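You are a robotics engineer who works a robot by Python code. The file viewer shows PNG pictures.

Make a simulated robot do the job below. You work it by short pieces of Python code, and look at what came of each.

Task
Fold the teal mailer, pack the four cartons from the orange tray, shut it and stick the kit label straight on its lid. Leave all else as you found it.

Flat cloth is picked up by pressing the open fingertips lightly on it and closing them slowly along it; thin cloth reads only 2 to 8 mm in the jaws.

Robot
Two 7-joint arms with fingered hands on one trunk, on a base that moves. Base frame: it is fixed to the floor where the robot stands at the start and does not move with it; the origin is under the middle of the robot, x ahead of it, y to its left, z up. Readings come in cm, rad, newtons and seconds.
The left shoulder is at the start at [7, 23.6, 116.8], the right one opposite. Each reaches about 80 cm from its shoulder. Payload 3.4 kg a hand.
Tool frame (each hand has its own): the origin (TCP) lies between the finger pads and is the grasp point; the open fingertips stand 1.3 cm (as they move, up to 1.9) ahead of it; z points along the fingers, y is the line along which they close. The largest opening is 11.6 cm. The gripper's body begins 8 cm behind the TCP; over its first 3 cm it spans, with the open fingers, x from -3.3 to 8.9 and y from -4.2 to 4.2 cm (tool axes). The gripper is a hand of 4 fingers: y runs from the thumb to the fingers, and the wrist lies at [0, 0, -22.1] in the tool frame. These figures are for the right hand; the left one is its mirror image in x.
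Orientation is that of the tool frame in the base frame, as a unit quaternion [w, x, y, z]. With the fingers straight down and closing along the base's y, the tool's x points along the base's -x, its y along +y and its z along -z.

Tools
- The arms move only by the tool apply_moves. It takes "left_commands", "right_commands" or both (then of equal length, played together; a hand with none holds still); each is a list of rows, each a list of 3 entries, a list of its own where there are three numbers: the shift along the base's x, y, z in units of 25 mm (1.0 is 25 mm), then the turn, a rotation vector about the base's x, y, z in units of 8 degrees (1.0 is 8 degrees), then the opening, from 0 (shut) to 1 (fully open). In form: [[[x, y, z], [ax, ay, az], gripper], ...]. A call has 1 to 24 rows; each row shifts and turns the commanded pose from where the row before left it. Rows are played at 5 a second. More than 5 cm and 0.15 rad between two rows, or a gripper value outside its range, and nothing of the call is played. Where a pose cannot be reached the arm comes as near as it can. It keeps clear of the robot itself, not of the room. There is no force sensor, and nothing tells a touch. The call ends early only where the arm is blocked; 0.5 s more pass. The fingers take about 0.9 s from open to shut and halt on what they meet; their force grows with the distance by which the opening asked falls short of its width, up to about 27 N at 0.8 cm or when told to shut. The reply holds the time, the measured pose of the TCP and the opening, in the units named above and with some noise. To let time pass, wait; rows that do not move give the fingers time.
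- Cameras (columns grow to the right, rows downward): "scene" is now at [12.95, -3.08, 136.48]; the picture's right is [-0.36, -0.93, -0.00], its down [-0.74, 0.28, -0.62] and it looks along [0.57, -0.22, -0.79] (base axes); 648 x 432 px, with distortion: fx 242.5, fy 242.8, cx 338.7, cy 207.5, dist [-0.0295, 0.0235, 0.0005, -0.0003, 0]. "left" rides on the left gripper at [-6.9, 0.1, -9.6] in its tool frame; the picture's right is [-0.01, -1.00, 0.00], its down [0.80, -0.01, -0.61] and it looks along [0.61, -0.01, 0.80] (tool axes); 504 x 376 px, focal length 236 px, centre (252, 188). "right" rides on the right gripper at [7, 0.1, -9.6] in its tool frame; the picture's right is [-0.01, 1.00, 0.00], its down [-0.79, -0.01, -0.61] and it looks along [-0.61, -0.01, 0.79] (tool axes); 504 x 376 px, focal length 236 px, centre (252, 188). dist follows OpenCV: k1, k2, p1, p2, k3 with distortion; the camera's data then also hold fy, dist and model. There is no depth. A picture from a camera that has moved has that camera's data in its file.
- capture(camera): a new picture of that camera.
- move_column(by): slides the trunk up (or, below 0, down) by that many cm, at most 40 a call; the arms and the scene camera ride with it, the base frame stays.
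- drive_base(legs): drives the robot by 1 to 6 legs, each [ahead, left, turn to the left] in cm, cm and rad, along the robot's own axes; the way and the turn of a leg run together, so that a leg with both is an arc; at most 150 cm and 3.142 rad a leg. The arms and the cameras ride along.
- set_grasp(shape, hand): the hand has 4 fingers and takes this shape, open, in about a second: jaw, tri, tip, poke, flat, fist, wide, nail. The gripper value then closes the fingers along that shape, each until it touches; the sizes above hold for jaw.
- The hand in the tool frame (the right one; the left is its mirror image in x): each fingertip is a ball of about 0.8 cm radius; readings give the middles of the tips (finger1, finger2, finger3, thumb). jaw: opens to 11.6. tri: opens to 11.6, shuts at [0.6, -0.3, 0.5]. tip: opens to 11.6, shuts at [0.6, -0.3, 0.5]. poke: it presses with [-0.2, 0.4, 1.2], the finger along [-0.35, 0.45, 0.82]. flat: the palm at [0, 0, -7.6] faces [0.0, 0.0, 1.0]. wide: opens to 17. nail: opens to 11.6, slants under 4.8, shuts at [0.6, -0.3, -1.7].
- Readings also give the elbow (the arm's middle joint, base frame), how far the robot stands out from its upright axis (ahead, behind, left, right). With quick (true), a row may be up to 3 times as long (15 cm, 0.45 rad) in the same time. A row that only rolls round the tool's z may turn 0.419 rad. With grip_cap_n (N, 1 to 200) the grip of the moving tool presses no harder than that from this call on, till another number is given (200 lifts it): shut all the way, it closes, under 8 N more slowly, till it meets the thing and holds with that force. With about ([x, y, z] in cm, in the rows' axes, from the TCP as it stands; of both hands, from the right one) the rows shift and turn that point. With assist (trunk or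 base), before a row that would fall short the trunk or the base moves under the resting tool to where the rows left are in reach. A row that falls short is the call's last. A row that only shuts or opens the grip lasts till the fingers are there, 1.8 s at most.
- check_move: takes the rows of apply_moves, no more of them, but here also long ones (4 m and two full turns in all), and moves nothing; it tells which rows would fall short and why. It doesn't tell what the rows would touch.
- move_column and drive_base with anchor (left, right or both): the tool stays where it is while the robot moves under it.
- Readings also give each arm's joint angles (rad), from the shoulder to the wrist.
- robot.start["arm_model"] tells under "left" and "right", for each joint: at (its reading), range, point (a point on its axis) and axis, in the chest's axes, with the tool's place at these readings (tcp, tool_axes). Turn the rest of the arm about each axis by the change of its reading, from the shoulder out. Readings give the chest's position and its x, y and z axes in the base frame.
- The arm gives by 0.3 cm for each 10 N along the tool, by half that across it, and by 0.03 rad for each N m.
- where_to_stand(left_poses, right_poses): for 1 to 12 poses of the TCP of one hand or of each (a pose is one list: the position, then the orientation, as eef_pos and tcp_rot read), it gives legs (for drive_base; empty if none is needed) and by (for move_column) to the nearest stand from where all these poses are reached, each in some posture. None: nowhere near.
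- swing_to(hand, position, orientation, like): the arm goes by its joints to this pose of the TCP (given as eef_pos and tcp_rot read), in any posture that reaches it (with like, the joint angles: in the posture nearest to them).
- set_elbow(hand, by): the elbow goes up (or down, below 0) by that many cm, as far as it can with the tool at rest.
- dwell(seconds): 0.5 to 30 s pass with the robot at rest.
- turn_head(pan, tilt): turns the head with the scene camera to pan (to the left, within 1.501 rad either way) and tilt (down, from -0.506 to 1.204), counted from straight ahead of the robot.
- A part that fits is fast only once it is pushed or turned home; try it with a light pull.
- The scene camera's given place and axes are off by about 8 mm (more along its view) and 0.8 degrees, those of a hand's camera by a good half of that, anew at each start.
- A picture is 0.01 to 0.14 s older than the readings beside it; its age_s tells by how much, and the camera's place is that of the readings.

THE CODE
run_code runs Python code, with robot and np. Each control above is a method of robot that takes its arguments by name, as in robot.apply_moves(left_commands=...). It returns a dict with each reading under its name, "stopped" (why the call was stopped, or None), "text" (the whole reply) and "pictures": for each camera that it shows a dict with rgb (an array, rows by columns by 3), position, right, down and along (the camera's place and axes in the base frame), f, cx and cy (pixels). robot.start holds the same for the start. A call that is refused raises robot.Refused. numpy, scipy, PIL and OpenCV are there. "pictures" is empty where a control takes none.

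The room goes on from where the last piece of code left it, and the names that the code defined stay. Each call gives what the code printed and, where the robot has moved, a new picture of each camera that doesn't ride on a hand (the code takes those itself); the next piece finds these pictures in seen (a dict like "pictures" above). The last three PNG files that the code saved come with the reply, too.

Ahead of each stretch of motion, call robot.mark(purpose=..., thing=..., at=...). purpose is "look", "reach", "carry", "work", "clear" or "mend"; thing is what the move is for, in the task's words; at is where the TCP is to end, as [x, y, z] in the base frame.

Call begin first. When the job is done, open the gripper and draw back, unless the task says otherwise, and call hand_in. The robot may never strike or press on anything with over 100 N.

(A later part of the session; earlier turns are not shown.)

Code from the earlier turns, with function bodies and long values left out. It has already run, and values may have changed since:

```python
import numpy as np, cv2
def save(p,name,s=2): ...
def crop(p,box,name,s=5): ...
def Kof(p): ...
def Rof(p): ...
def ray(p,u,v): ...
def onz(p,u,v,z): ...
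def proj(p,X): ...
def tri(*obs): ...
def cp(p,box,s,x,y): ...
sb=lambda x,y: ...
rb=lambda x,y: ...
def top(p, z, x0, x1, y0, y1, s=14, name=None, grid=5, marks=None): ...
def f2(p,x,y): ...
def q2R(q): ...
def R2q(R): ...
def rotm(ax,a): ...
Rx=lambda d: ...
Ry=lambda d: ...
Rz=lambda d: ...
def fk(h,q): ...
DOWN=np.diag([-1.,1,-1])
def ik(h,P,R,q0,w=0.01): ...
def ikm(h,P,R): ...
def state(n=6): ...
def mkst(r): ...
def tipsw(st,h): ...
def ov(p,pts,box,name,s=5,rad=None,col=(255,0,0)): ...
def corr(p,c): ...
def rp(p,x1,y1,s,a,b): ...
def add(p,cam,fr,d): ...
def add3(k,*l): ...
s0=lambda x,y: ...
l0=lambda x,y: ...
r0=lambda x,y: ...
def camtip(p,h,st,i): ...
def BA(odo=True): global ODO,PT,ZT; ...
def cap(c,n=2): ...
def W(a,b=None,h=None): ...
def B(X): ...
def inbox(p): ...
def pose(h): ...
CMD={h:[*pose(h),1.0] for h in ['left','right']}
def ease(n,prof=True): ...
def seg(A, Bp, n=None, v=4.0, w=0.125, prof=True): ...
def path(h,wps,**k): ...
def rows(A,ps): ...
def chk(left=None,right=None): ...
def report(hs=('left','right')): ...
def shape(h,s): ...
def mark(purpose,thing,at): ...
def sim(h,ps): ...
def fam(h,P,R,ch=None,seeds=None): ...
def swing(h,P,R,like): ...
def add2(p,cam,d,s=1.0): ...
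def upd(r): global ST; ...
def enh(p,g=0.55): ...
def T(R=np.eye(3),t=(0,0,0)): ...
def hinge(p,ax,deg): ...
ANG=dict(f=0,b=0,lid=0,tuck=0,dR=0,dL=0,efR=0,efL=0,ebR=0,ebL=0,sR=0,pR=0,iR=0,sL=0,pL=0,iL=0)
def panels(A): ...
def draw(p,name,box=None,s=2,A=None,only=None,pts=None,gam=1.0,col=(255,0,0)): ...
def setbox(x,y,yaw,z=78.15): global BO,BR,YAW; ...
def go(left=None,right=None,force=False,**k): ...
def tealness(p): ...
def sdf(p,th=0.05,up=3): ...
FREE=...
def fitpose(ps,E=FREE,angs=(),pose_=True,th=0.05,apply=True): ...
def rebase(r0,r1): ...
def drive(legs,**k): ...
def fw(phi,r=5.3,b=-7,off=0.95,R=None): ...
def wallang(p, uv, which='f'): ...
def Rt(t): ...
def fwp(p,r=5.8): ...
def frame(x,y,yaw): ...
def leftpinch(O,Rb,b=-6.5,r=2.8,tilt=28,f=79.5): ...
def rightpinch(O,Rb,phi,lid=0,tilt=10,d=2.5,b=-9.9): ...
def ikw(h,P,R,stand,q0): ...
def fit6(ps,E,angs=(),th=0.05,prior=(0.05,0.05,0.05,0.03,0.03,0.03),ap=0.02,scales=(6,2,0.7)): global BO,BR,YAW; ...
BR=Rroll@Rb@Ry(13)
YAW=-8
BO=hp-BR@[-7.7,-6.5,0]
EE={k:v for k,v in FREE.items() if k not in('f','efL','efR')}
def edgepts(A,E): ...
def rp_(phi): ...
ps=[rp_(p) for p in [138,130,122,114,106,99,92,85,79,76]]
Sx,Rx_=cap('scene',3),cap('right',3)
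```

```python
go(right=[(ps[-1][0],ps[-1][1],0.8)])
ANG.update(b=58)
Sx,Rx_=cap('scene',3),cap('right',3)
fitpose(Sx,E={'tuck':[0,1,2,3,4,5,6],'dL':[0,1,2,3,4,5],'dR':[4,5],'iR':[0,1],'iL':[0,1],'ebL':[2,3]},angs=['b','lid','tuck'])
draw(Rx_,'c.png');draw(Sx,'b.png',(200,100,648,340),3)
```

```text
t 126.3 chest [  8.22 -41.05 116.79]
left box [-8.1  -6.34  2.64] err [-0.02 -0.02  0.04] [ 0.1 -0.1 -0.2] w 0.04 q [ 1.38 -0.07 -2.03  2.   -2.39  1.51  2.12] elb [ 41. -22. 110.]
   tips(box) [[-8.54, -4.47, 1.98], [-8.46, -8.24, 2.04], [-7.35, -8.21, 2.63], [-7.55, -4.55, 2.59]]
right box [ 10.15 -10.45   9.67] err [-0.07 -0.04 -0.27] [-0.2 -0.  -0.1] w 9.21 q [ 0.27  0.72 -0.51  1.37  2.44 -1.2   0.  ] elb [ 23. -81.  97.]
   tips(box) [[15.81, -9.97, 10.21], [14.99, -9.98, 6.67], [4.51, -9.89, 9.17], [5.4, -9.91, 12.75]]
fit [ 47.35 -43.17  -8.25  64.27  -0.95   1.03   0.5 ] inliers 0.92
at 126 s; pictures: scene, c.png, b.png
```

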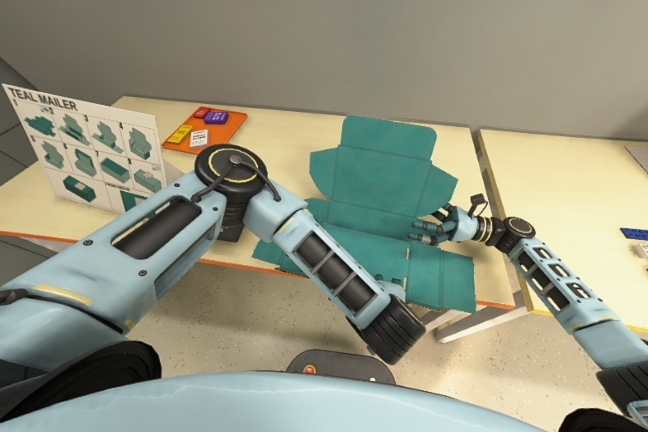

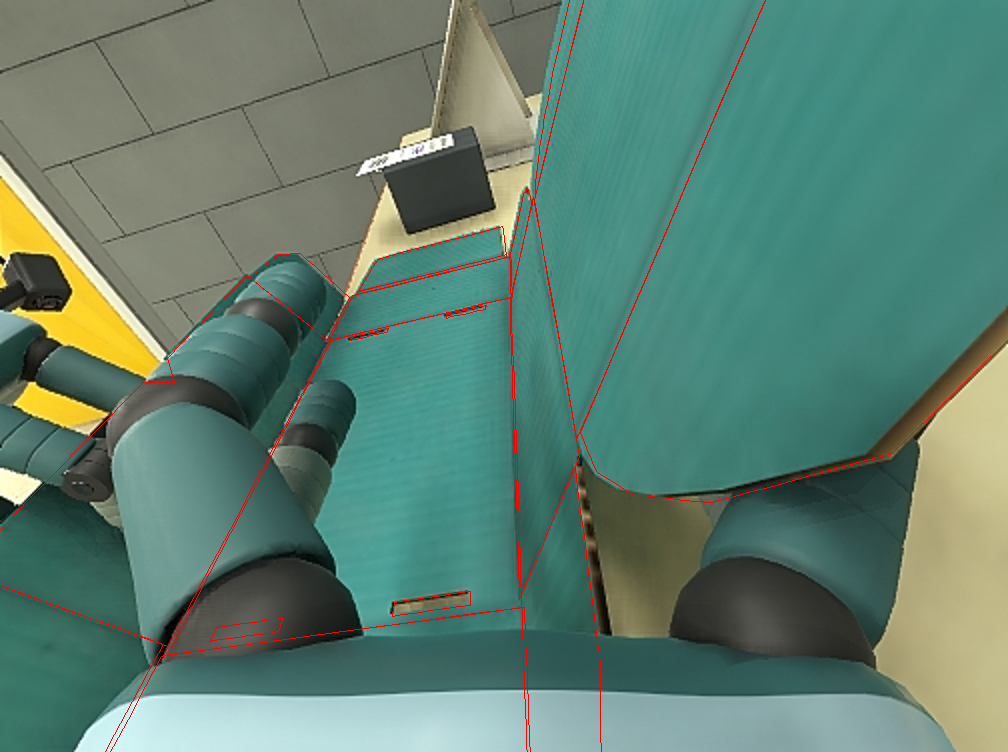

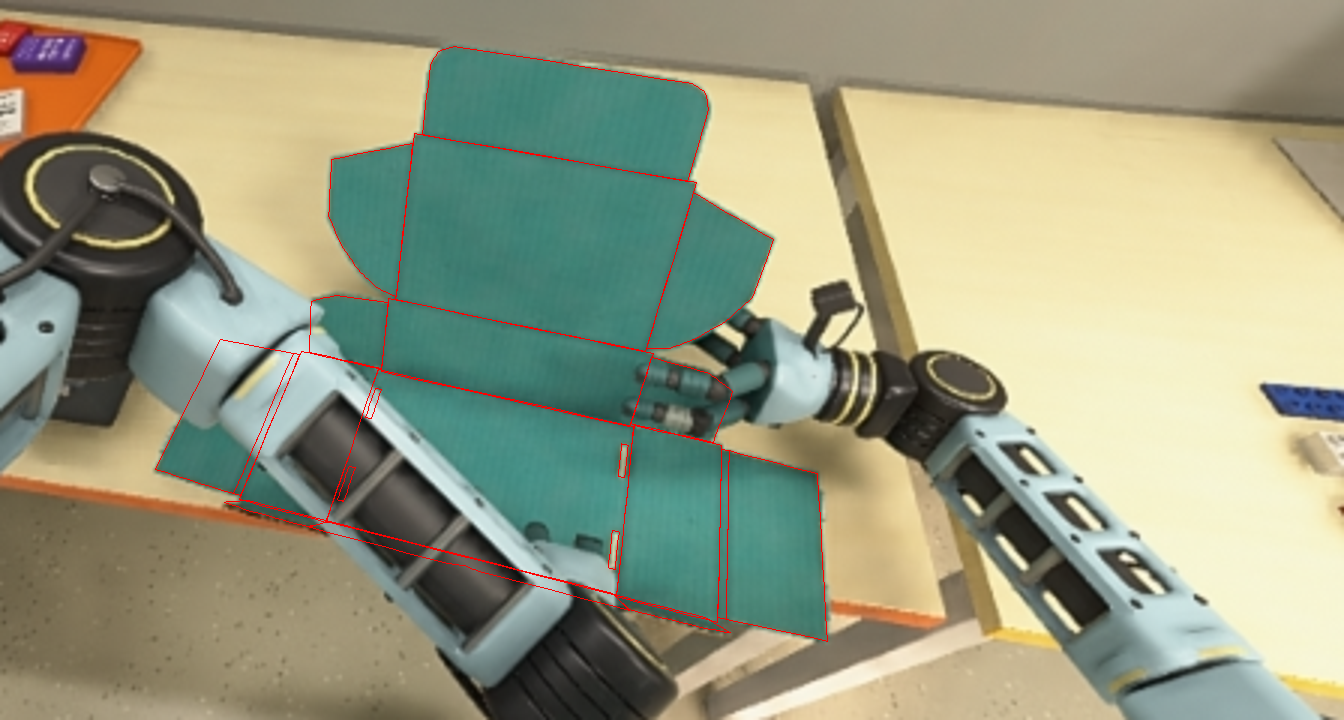

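```python
O1=BO.copy()
def rp_(phi,g=0.0):
    O_=O1+BR@[np.interp(phi,[70,120],[0,-0.5]),0,0]
    return (*rightpinch(O_,BR,phi,np.interp(phi,[100,145],[0,-10]),np.interp(phi,[64,100,140],[2,0,-5]),b=-10.0),g)
mark('work','teal mailer back wall',rp_(143)[0])
go(right=[rp_(70,0.55),rp_(66,0.3),rp_(66,0.1),rp_(66,0),rp_(66,0)]+[rp_(p) for p in [71,78,86,94,102,110,118,126,133,139,143]])
r=robot.dwell(seconds=5);upd(r);report()
setbox(*(O1+BR@[-0.5,0,0])[:2],YAW);ANG.update(f=72,b=143,lid=-10)
draw(cap('right'),'c.png');draw(cap('scene'),'b.png',(200,100,648,340),3);draw(cap('left'),'a.png')
```

```text
t 130.9 chest [  8.22 -41.05 116.75]
left box [-8.84 -6.42  2.57] err [-0.3   0.   -0.03] [ 0.2  0.2 -0.3] w 0.07 q [ 1.38 -0.07 -2.03  2.01 -2.38  1.51  2.11] elb [ 42. -22. 110.]
   tips(box) [[-9.28, -4.55, 1.91], [-9.32, -8.35, 1.91], [-8.1, -8.29, 2.55], [-8.29, -4.63, 2.51]]
right box [ -0.47 -10.41   6.48] err [ 0.33 -0.06  0.03] [ 0.  -0.7 -0.5] w 1.08 q [-0.13  0.74 -0.3   1.67  2.28 -1.18 -1.02] elb [ 15. -82.  96.]
   tips(box) [[-1.41, -10.28, 8.32], [1.42, -10.33, 5.66], [0.5, -10.32, 4.85], [-2.13, -10.28, 7.31]]
left box [-8.84 -6.43  2.56] err [-0.31  0.   -0.03] [ 0.2  0.2 -0.3] w 0.07 q [ 1.38 -0.07 -2.02  2.01 -2.38  1.51  2.11] elb [ 42. -22. 110.]
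   tips(box) [[-9.28, -4.55, 1.91], [-9.33, -8.35, 1.91], [-8.1, -8.3, 2.55], [-8.29, -4.64, 2.51]]
right box [ -0.55 -10.54   6.39] err [ 0.23 -0.17 -0.05] [-0.2 -0.5 -0.4] w 1.02 q [-0.13  0.74 -0.3   1.67  2.28 -1.18 -1.02] elb [ 16. -82.  96.]
   tips(box) [[-1.49, -10.41, 8.23], [1.34, -10.45, 5.57], [0.41, -10.47, 4.7], [-2.3, -10.42, 7.31]]
at 137 s; pictures: scene, c.png, b.png, a.png
```

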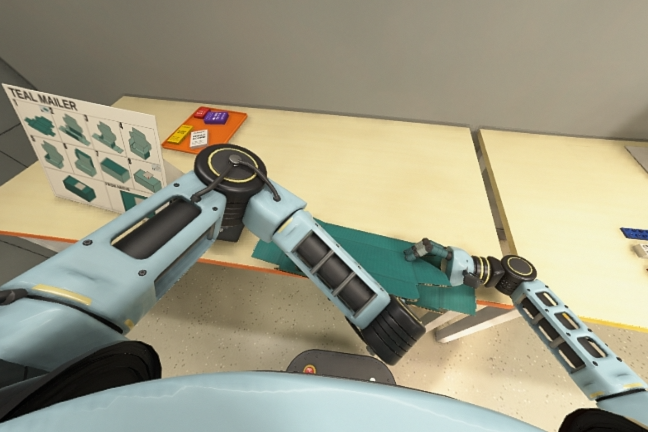

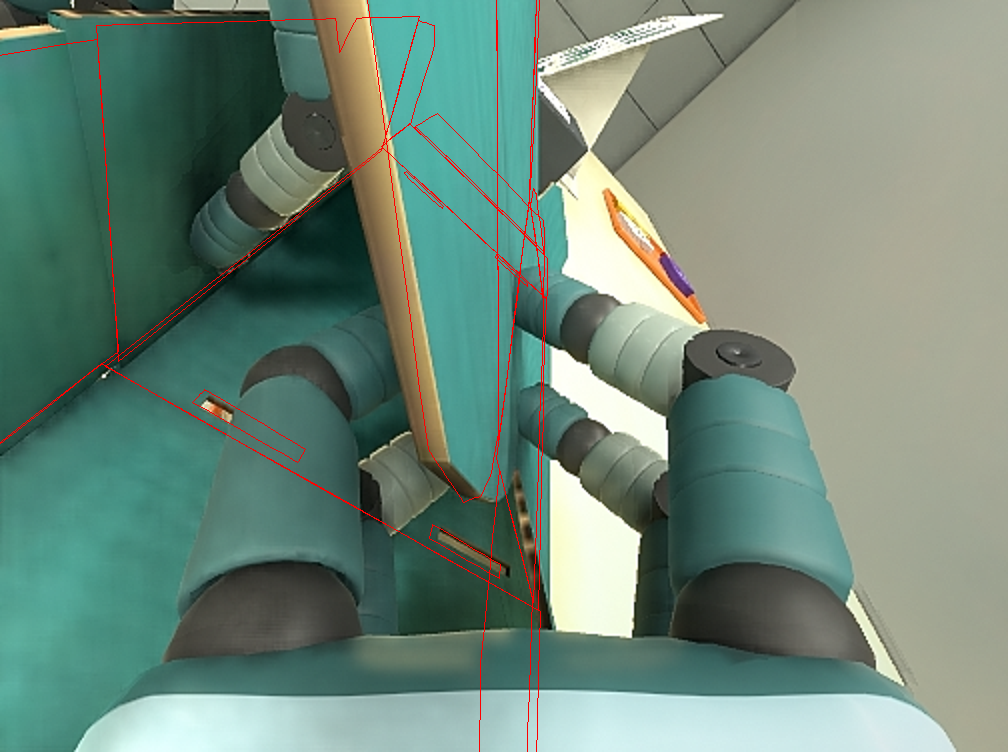

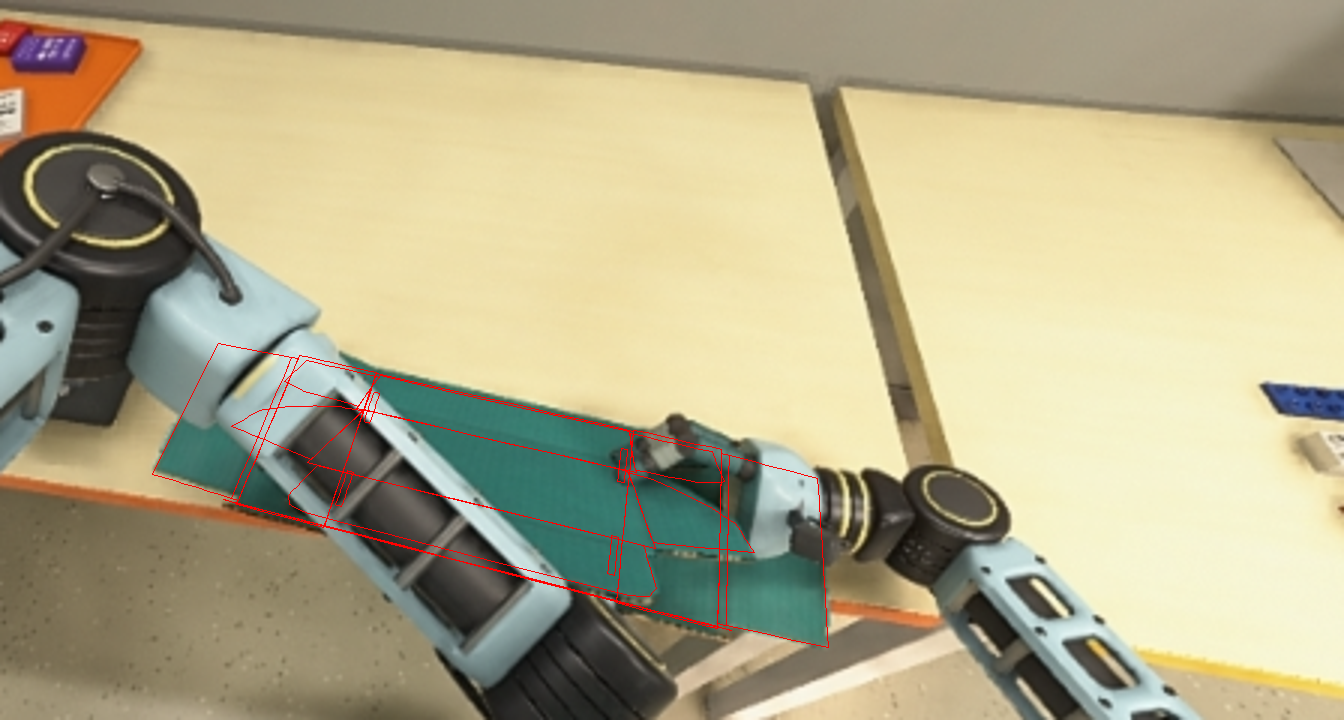

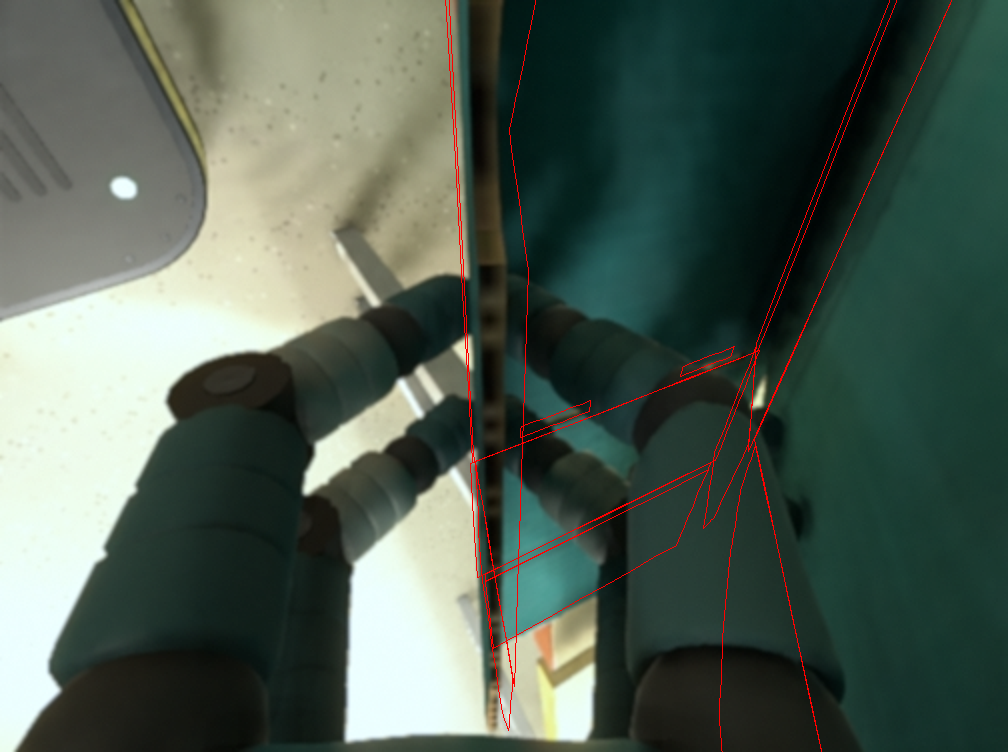

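```python
ps=[rp_(p) for p in [138,130,122,114,106,98,90,83,78]]
go(right=ps+[rp_(75,0.3),rp_(73,0.6),rp_(72,0.8)])
setbox(*O1[:2],YAW);ANG.update(f=66,b=72,lid=0)
Sx,Rx_=cap('scene',3),cap('right',3)
ELID={'tuck':[0,1,2,3,4,5,6],'dL':[0,1,2,3,4,5],'dR':[4,5],'iR':[0,1],'iL':[0,1],'ebL':[2,3]}
fitpose(Sx,E=ELID,angs=['b','lid','tuck'])
draw(Rx_,'c.png');draw(Sx,'b.png',(200,100,648,340),3)
```

```text
t 139.9 chest [  8.26 -41.04 116.74]
left box [-8.06 -6.29  2.61] err [-0.01  0.1   0.02] [ 0.2 -0.2 -0.1] w 0.07 q [ 1.38 -0.07 -2.03  2.   -2.39  1.51  2.12] elb [ 42. -22. 110.]
   tips(box) [[-8.5, -4.42, 1.95], [-8.39, -8.16, 1.94], [-7.32, -8.16, 2.6], [-7.51, -4.5, 2.56]]
right box [ 11.22 -10.3    9.57] err [-0.14  0.12 -0.18] [-0.2  0.1  0.1] w 8.18 q [ 0.3   0.72 -0.53  1.34  2.44 -1.18  0.07] elb [ 24. -81.  97.]
   tips(box) [[16.2, -9.9, 9.96], [14.98, -9.93, 6.4], [6.2, -9.65, 9.27], [7.15, -9.68, 12.81]]
fit [ 47.44 -43.15  -8.17  72.87   0.67   0.34   0.22] inliers 0.91
at 140 s; pictures: scene, c.png, b.png
```

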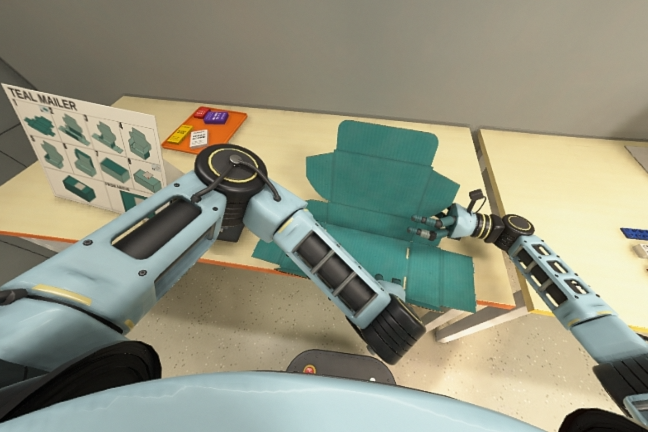

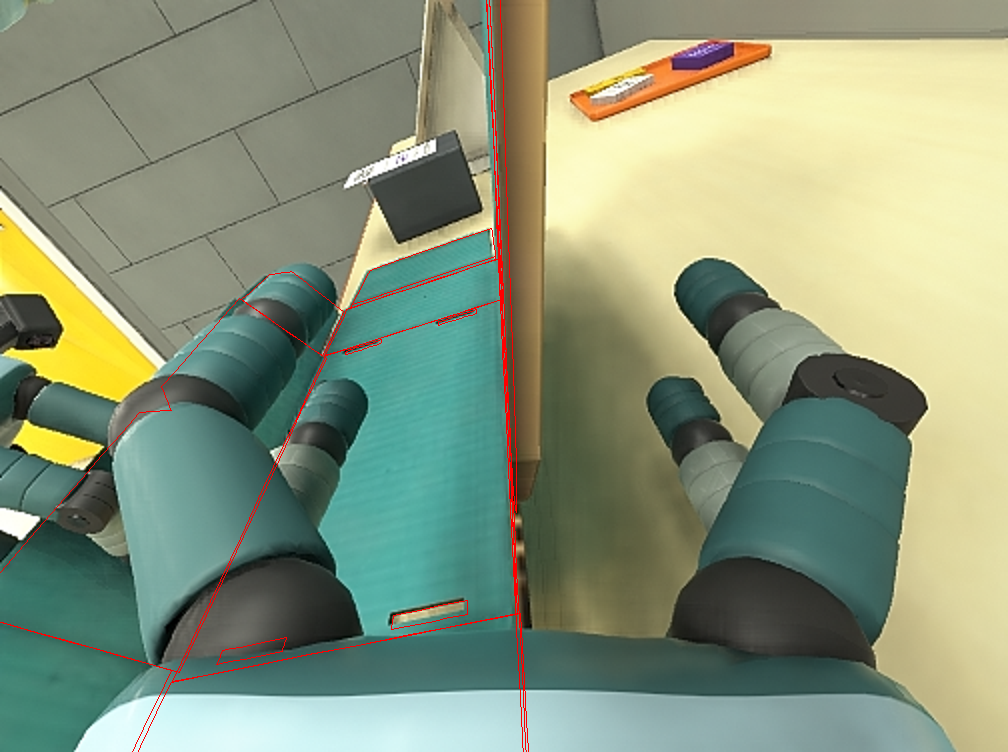

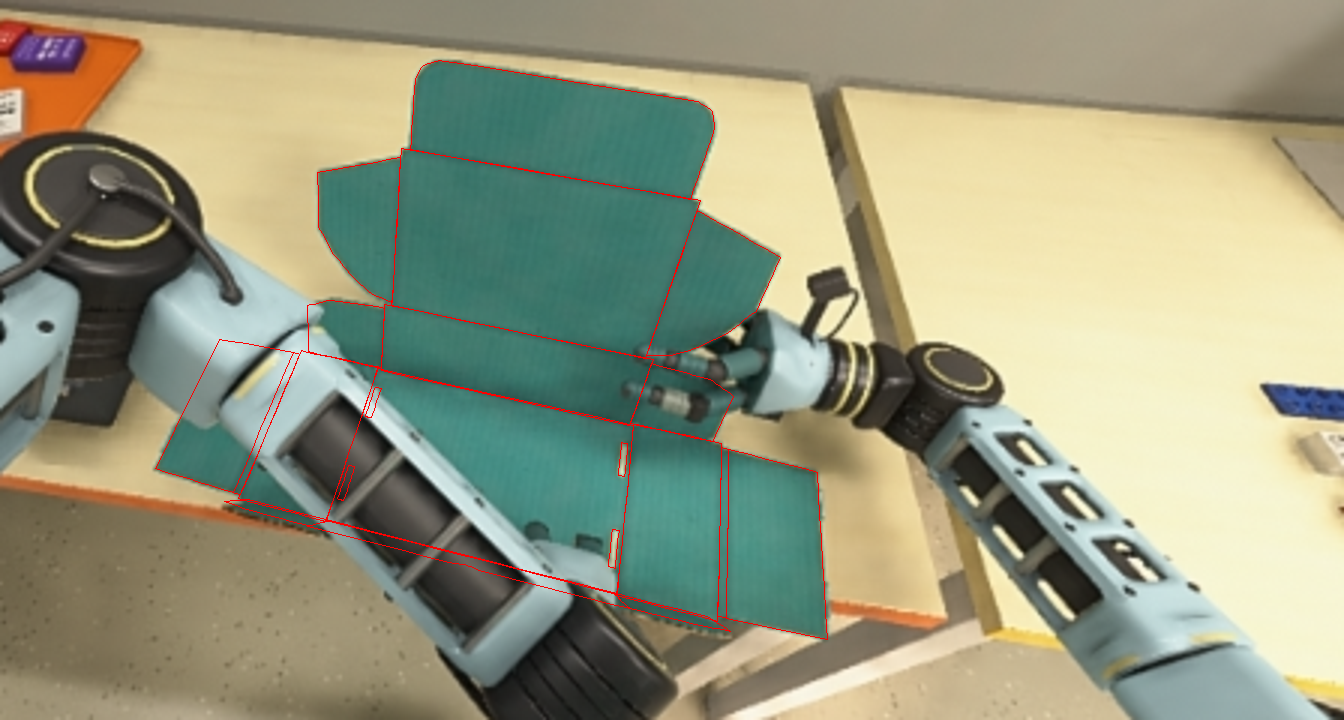

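```python
def earball(side,wall,eps,s=5.5,r=5.3,off=0.95,ang=None):
    sg=1 if side=='L' else -1;w=1 if wall=='b' else -1;ph=np.radians(ANG[wall] if ang is None else ang)
    d=np.array([w*np.cos(ph),0,np.sin(ph)]);nin=np.array([-w*np.sin(ph),0,np.cos(ph)]);o=np.array([0,sg,0.]);e_=np.radians(eps)
    return np.array([w*7.7,sg*11.75,-0.15])+s*d+r*(np.cos(e_)*o+np.sin(e_)*nin)+off*(-np.cos(e_)*nin+np.sin(e_)*o)
def tipoff(g): return 0.8+5.8*g
RE_R=Rx(-20)@np.array([[0,1,0],[0,0,1],[1,0,0.]])   # x up, y +a, z +b, pitched 20 deg down
def earpose(side,wall,eps,g=0.26,**k):
    w=1 if wall=='b' else -1;X=earball(side,wall,eps,**k)
    R=RE_R if side=='R' else np.diag([1,-1,1])@RE_R@np.diag([-1,1,1])
    ball=np.array([1.9 if side=='R' else -1.9,w*tipoff(g),0.42])
    return W(X-R@ball),BR@R,g
print(RE_R.round(2))
Pl,Rl=CMD['left'][0].copy(),CMD['left'][1].copy();wd=BR@np.array([-np.cos(np.radians(74)),0,np.sin(np.radians(74))])
RLv=BR@Rz(90)@DOWN
pl=path('left',[(Pl,None,0.2,2),(Pl+wd*3,None,0.3,1),(Pl+wd*9,None,0.3,2),(W(-3,3,13),BR@Ry(-10)@Rz(90)@DOWN,0.6,4),(W(0,6.5,10),RLv,0.75,2),(W(0,6.5,3),None,0.75,2),(W(0,6.5,1.7),None,0.75,1),(W(0,6.5,0.9),None,0.75,2)],prof=False)
e0=earpose('R','b',-9)
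pr=path('right',[(CMD['right'][0]-BR[:,1]*8,None,0.6,4),e0+(6,)],prof=False)
mark('reach','teal mailer back right ear',e0[0])
go(pl,pr)
Sx,Rx_,Lx=cap('scene',3),cap('right',3),cap('left',3);ANG['f']=79
draw(Rx_,'c.png');draw(Sx,'b.png',(200,100,648,340),3);draw(Lx,'a.png')
```

```text
[[ 0.    1.    0.  ]
 [ 0.34  0.    0.94]
 [ 0.94  0.   -0.34]]
t 143.7 chest [  8.25 -40.84 116.87]
left box [0.12 6.57 1.43] err [0.13 0.05 0.53] [-0.  -0.   0.2] w 8.49 q [ 1.32  0.43 -1.77  1.76 -1.86  1.32  1.25] elb [ 40.  -8. 110.]
   tips(box) [[-5.0, 8.44, 1.0], [-5.03, 4.66, 1.06], [5.3, 4.67, 1.06], [5.2, 8.48, 1.05]]
right box [  8.65 -17.93   2.93] err [-0.06 -0.04 -0.02] [-0.1  0.1  0.3] w 3.08 q [ 0.22  0.86 -0.48  1.35  2.2  -1.23 -0.19] elb [ 22. -84.  99.]
   tips(box) [[10.88, -16.78, 4.49], [10.94, -18.14, 0.99], [6.51, -18.25, 0.99], [6.36, -16.78, 4.4]]
at 144 s; pictures: scene, c.png, b.png, a.png
```

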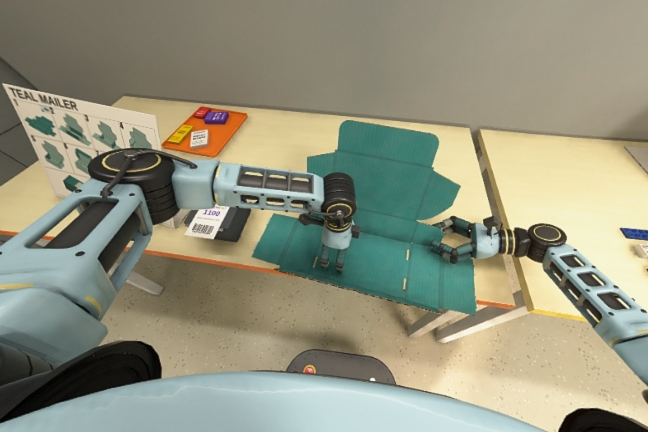

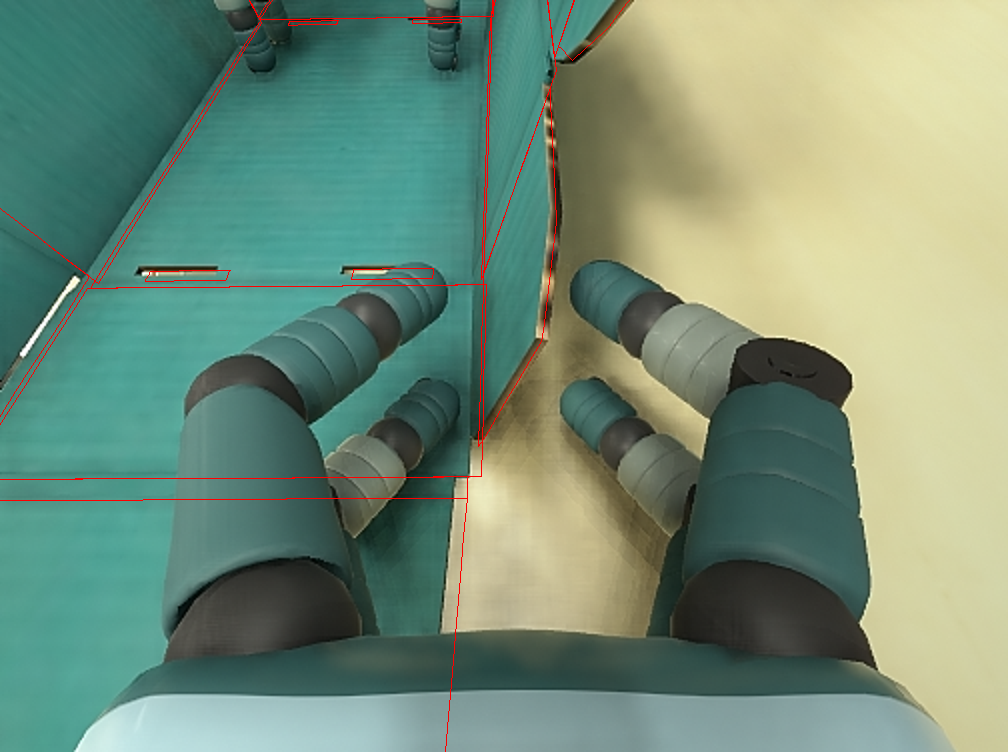

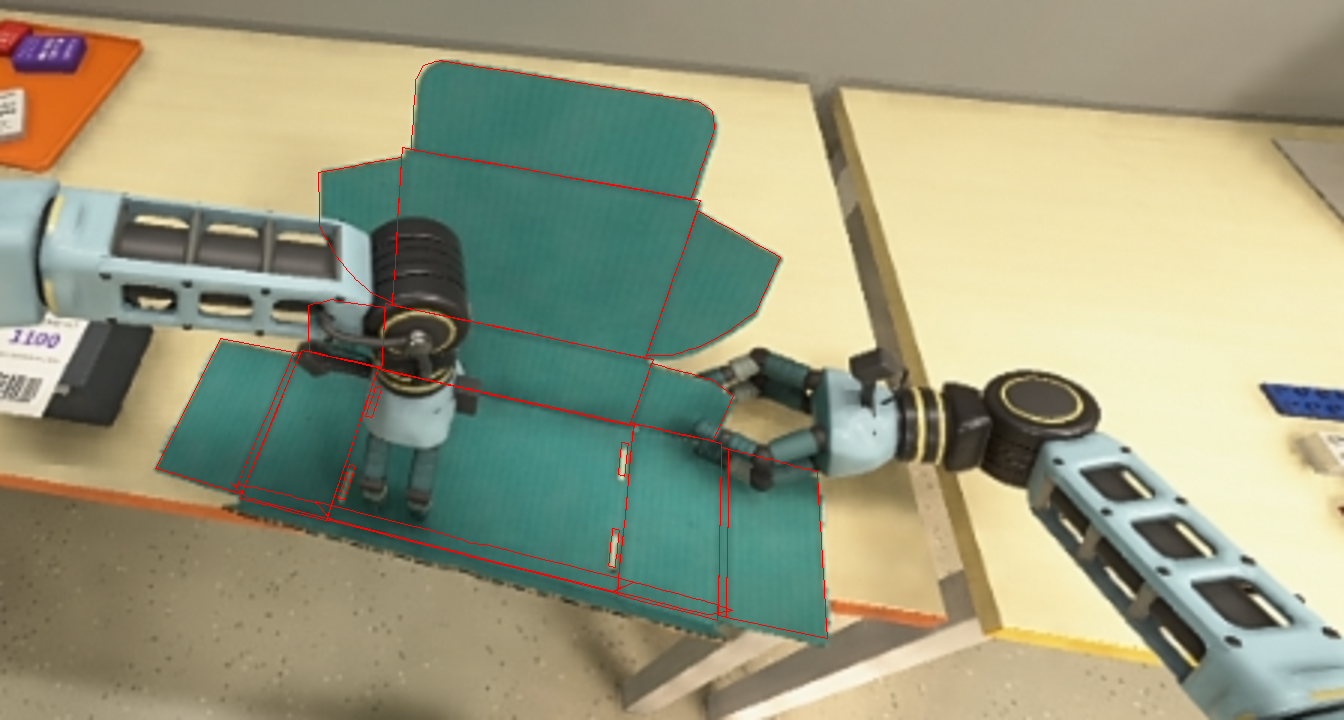

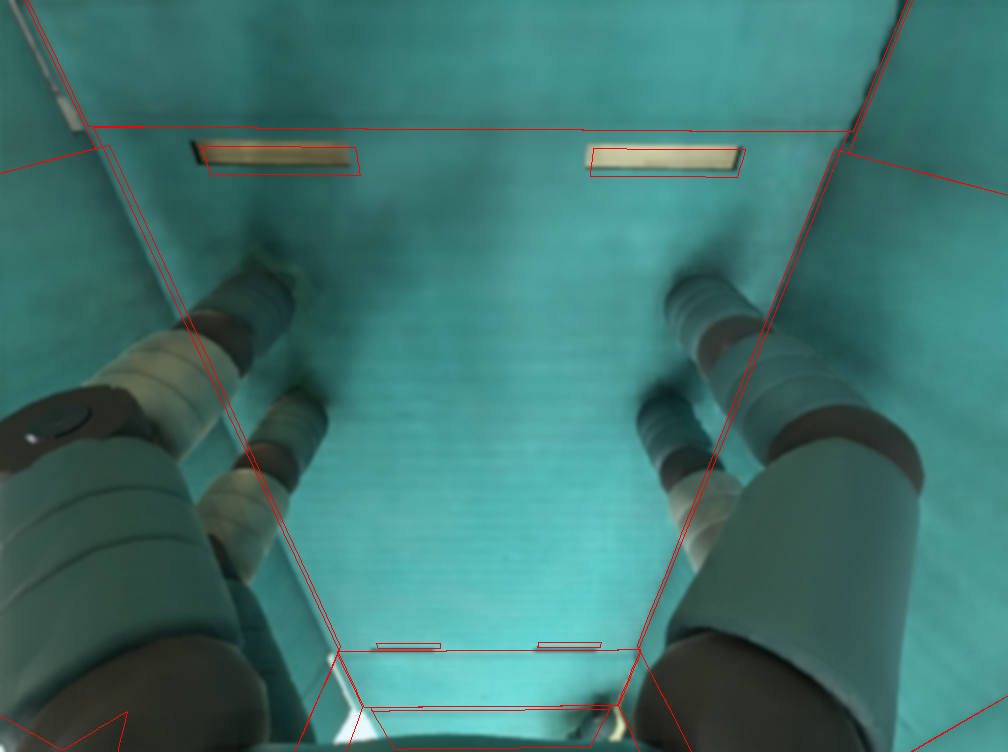

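```python
import inspect
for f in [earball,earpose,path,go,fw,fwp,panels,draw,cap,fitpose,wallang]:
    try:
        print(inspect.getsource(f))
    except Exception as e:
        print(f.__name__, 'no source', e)
report()
print(ANG, BO, YAW)
ps=cap('scene','S20'); pr=cap('right','R20'); pl=cap('left','L20')
save(ps,'s.png',2); save(pr,'r.png',2); save(pl,'l.png',2)
```

```text
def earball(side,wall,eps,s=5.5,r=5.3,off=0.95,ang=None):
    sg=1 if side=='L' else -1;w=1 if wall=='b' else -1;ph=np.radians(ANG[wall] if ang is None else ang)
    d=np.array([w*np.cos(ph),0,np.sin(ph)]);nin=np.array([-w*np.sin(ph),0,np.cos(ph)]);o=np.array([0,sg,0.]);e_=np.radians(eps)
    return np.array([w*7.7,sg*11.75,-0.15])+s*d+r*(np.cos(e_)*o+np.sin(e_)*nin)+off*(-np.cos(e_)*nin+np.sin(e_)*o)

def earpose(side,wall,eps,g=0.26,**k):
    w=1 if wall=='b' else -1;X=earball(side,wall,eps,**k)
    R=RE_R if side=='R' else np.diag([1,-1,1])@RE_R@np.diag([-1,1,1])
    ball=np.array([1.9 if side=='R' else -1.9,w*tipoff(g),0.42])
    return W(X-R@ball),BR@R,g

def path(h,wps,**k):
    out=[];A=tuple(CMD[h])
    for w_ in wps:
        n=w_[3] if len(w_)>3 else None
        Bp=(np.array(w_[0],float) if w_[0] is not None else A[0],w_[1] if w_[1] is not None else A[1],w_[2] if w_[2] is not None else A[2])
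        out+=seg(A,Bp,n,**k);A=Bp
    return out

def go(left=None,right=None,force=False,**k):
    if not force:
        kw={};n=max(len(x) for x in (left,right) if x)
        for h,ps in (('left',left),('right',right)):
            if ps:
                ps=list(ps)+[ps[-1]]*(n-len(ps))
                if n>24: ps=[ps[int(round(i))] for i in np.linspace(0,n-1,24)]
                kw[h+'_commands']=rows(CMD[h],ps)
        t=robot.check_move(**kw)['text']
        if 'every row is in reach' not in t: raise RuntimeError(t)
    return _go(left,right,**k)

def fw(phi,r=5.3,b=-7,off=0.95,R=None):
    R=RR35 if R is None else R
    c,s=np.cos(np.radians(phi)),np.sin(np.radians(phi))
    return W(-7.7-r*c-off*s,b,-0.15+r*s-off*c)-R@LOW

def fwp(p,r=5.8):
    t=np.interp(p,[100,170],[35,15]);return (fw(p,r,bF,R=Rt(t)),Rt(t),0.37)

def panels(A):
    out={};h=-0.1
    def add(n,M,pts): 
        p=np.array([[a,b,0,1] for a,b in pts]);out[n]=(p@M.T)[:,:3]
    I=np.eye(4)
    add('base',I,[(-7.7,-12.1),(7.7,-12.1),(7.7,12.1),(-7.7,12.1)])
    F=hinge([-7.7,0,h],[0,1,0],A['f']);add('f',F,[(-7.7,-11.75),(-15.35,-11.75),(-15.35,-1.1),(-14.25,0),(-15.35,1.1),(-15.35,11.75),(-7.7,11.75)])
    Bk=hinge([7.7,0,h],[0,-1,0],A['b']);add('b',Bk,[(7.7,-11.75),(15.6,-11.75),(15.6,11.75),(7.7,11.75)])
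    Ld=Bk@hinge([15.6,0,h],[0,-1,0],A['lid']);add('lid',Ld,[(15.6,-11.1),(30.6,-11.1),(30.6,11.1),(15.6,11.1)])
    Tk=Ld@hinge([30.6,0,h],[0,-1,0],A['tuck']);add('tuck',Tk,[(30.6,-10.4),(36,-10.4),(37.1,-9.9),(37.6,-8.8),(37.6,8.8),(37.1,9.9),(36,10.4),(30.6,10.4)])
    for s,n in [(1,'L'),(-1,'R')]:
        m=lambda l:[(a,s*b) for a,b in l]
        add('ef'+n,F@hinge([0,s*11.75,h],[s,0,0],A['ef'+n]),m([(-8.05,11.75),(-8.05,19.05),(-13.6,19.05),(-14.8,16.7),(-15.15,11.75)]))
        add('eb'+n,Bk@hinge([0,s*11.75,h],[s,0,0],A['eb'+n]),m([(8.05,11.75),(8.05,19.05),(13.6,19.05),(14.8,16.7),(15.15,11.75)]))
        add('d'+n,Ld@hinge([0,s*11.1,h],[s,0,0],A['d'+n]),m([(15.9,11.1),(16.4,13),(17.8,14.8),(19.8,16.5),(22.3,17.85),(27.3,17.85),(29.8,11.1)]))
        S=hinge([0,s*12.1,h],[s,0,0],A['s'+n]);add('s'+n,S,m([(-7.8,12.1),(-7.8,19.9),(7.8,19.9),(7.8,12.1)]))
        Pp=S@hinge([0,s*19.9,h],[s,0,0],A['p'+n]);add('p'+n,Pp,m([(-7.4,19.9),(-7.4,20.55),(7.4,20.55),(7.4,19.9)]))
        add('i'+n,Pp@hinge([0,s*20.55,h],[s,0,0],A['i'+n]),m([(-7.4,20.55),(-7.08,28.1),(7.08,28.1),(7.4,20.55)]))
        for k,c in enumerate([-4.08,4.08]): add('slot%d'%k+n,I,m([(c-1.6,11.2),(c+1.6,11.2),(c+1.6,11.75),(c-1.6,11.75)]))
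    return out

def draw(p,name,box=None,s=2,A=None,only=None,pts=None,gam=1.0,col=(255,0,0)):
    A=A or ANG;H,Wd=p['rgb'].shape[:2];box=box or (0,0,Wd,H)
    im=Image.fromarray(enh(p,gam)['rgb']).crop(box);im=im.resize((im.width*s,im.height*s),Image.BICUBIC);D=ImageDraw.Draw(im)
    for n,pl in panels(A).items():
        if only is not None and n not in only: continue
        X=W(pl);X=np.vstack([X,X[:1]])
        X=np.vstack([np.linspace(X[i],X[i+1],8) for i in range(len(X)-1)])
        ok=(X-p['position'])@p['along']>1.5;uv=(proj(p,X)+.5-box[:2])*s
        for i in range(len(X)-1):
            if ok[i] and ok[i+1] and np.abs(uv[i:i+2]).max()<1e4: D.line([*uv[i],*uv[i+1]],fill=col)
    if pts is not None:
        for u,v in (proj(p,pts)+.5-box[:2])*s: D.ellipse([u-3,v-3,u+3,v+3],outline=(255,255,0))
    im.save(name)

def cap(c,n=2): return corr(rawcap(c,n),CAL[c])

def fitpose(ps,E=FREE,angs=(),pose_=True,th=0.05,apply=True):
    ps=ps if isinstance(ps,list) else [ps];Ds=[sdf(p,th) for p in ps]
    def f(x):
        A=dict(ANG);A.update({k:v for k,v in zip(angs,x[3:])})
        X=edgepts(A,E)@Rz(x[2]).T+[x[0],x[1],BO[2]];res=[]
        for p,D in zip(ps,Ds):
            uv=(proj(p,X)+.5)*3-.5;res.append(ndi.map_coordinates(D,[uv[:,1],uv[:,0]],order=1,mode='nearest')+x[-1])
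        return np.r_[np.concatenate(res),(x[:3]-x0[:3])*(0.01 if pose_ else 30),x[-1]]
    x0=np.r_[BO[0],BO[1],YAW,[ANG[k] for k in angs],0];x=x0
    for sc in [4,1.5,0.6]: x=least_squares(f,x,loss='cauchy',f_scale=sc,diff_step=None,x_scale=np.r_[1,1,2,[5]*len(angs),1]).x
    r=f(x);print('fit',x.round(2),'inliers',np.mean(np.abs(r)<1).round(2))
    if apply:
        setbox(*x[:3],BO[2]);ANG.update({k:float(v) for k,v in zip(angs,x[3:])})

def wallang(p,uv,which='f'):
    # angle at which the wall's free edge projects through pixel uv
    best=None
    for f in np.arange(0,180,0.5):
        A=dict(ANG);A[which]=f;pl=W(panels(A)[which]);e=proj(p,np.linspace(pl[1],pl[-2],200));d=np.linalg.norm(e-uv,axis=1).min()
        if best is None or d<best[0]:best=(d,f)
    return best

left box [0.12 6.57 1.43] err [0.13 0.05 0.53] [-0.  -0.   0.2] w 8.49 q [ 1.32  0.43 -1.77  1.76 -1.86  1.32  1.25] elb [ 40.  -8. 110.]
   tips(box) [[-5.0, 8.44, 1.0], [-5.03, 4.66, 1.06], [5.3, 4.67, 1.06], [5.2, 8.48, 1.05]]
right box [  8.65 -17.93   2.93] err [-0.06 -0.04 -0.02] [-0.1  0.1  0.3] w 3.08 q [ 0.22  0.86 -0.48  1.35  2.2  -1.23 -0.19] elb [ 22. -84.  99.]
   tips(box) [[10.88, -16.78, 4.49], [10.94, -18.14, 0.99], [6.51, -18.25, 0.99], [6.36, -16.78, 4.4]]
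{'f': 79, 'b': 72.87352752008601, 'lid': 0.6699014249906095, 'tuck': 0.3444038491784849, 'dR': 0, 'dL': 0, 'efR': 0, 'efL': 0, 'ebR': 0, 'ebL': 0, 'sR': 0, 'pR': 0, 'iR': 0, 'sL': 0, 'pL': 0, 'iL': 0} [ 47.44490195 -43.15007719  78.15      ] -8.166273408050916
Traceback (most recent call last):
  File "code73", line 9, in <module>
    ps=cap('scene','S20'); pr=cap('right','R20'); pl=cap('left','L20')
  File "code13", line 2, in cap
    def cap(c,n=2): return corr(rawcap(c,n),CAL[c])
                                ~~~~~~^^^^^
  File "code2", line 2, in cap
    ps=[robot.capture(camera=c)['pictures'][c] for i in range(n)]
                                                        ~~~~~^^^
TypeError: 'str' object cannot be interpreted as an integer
at 144 s; pictures: none, as the robot has not moved
```

```python
S20=cap('scene'); R20=cap('right'); L20=cap('left')
draw(S20,'s.png',s=2); draw(R20,'r.png',s=2); draw(L20,'l.png',s=2)
print(RE_R, FREE, EE)
```

```text
[[ 0.          1.          0.        ]
 [ 0.34202014  0.          0.93969262]
 [ 0.93969262  0.         -0.34202014]] {'f': [1, 4], 'tuck': [0, 1, 2, 3, 4, 5, 6], 'dL': [0, 1, 2, 3, 4, 5], 'dR': [0, 1, 2, 3, 4, 5], 'efL': [1, 2, 3], 'efR': [1, 2, 3], 'ebL': [1, 2, 3], 'ebR': [1, 2, 3], 'iL': [0, 1, 2], 'iR': [0, 1, 2]} {'tuck': [0, 1, 2, 3, 4, 5, 6], 'dL': [0, 1, 2, 3, 4, 5], 'dR': [0, 1, 2, 3, 4, 5], 'ebL': [1, 2, 3], 'ebR': [1, 2, 3], 'iL': [0, 1, 2], 'iR': [0, 1, 2]}
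at 144 s; pictures: s.png, r.png, l.png
```

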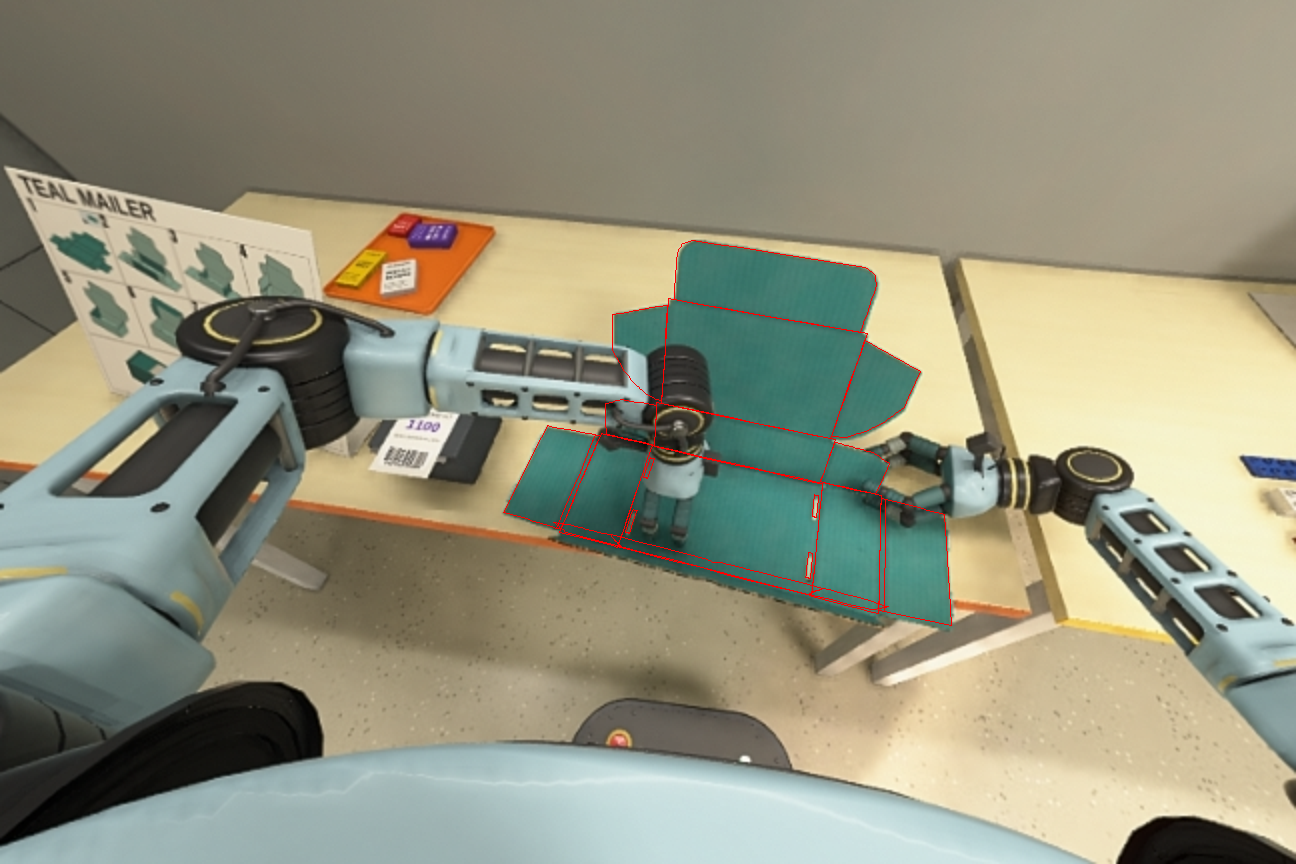

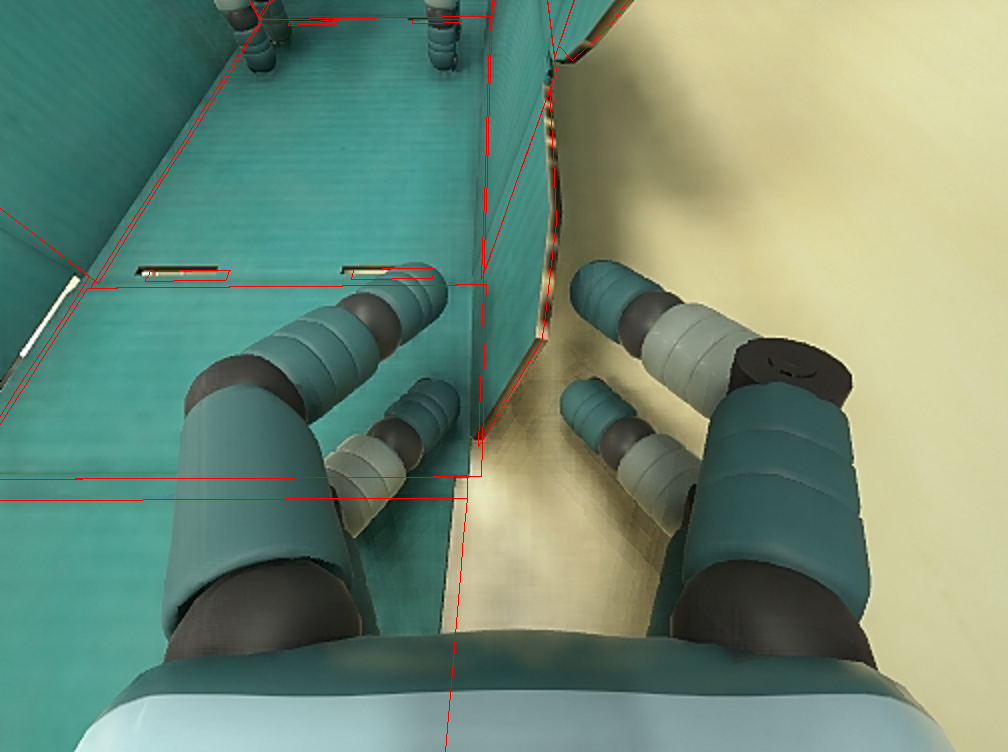

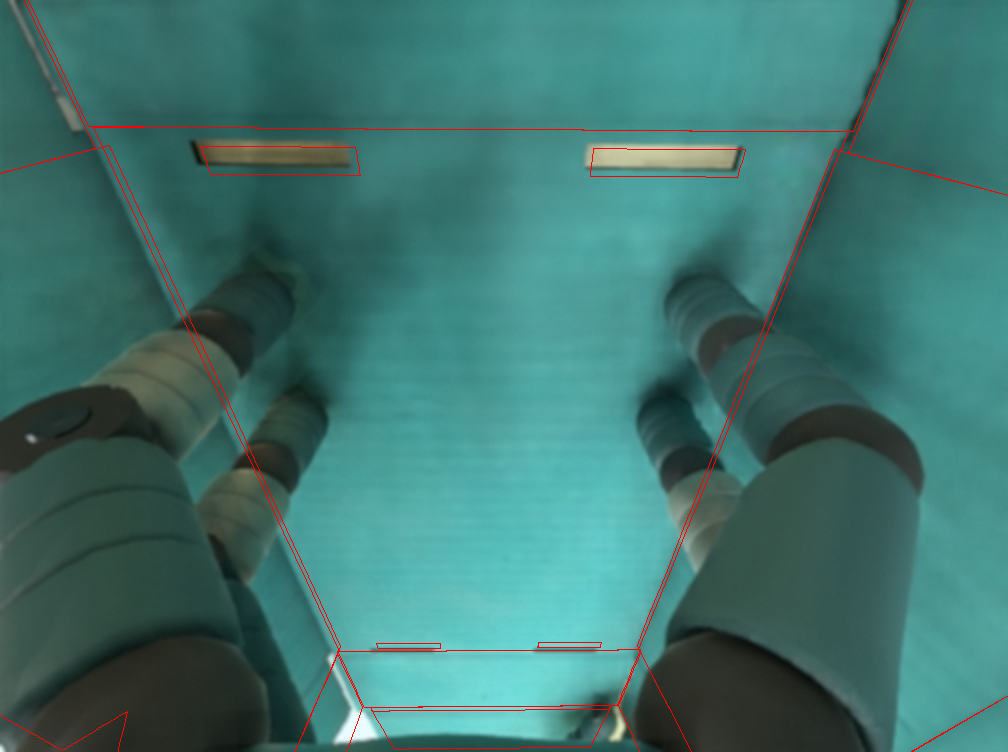

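```python
setbox(*(W(-0.2,-0.05,0)[:2]),YAW,BO[2])
ps=[earpose('R','b',e) for e in [0,12,26,41,57,73,88,102,113,120]]
mark('work','teal mailer: back right ear',ps[-1][0])
go(right=ps)
ANG['ebR']=120
R21=cap('right');S21=cap('scene')
draw(R21,'r.png',s=2); draw(S21,'s.png',box=(240,110,520,330),s=4)
```

```text
t 146.2 chest [  8.07 -41.01 116.79]
left box [-0.1   6.35  1.49] err [-0.32 -0.15  0.59] [-0.2 -0.6 -0.4] w 8.68 q [ 1.32  0.44 -1.77  1.78 -1.87  1.32  1.25] elb [ 40.  -8. 110.]
   tips(box) [[-5.31, 8.27, 0.92], [-5.55, 4.51, 1.09], [4.52, 4.32, 1.06], [5.01, 8.14, 1.1]]
right box [  2.29 -11.29   4.96] err [ 0.07 -0.34  0.01] [-0.1 -0.1 -0.3] w 3.0 q [ 0.01  0.96 -0.48  1.78  2.16 -0.92 -0.04] elb [ 18. -86. 100.]
   tips(box) [[4.68, -10.17, 6.6], [4.7, -11.51, 3.05], [0.16, -11.59, 3.02], [0.01, -10.11, 6.43]]
at 146 s; pictures: scene, r.png, s.png
```

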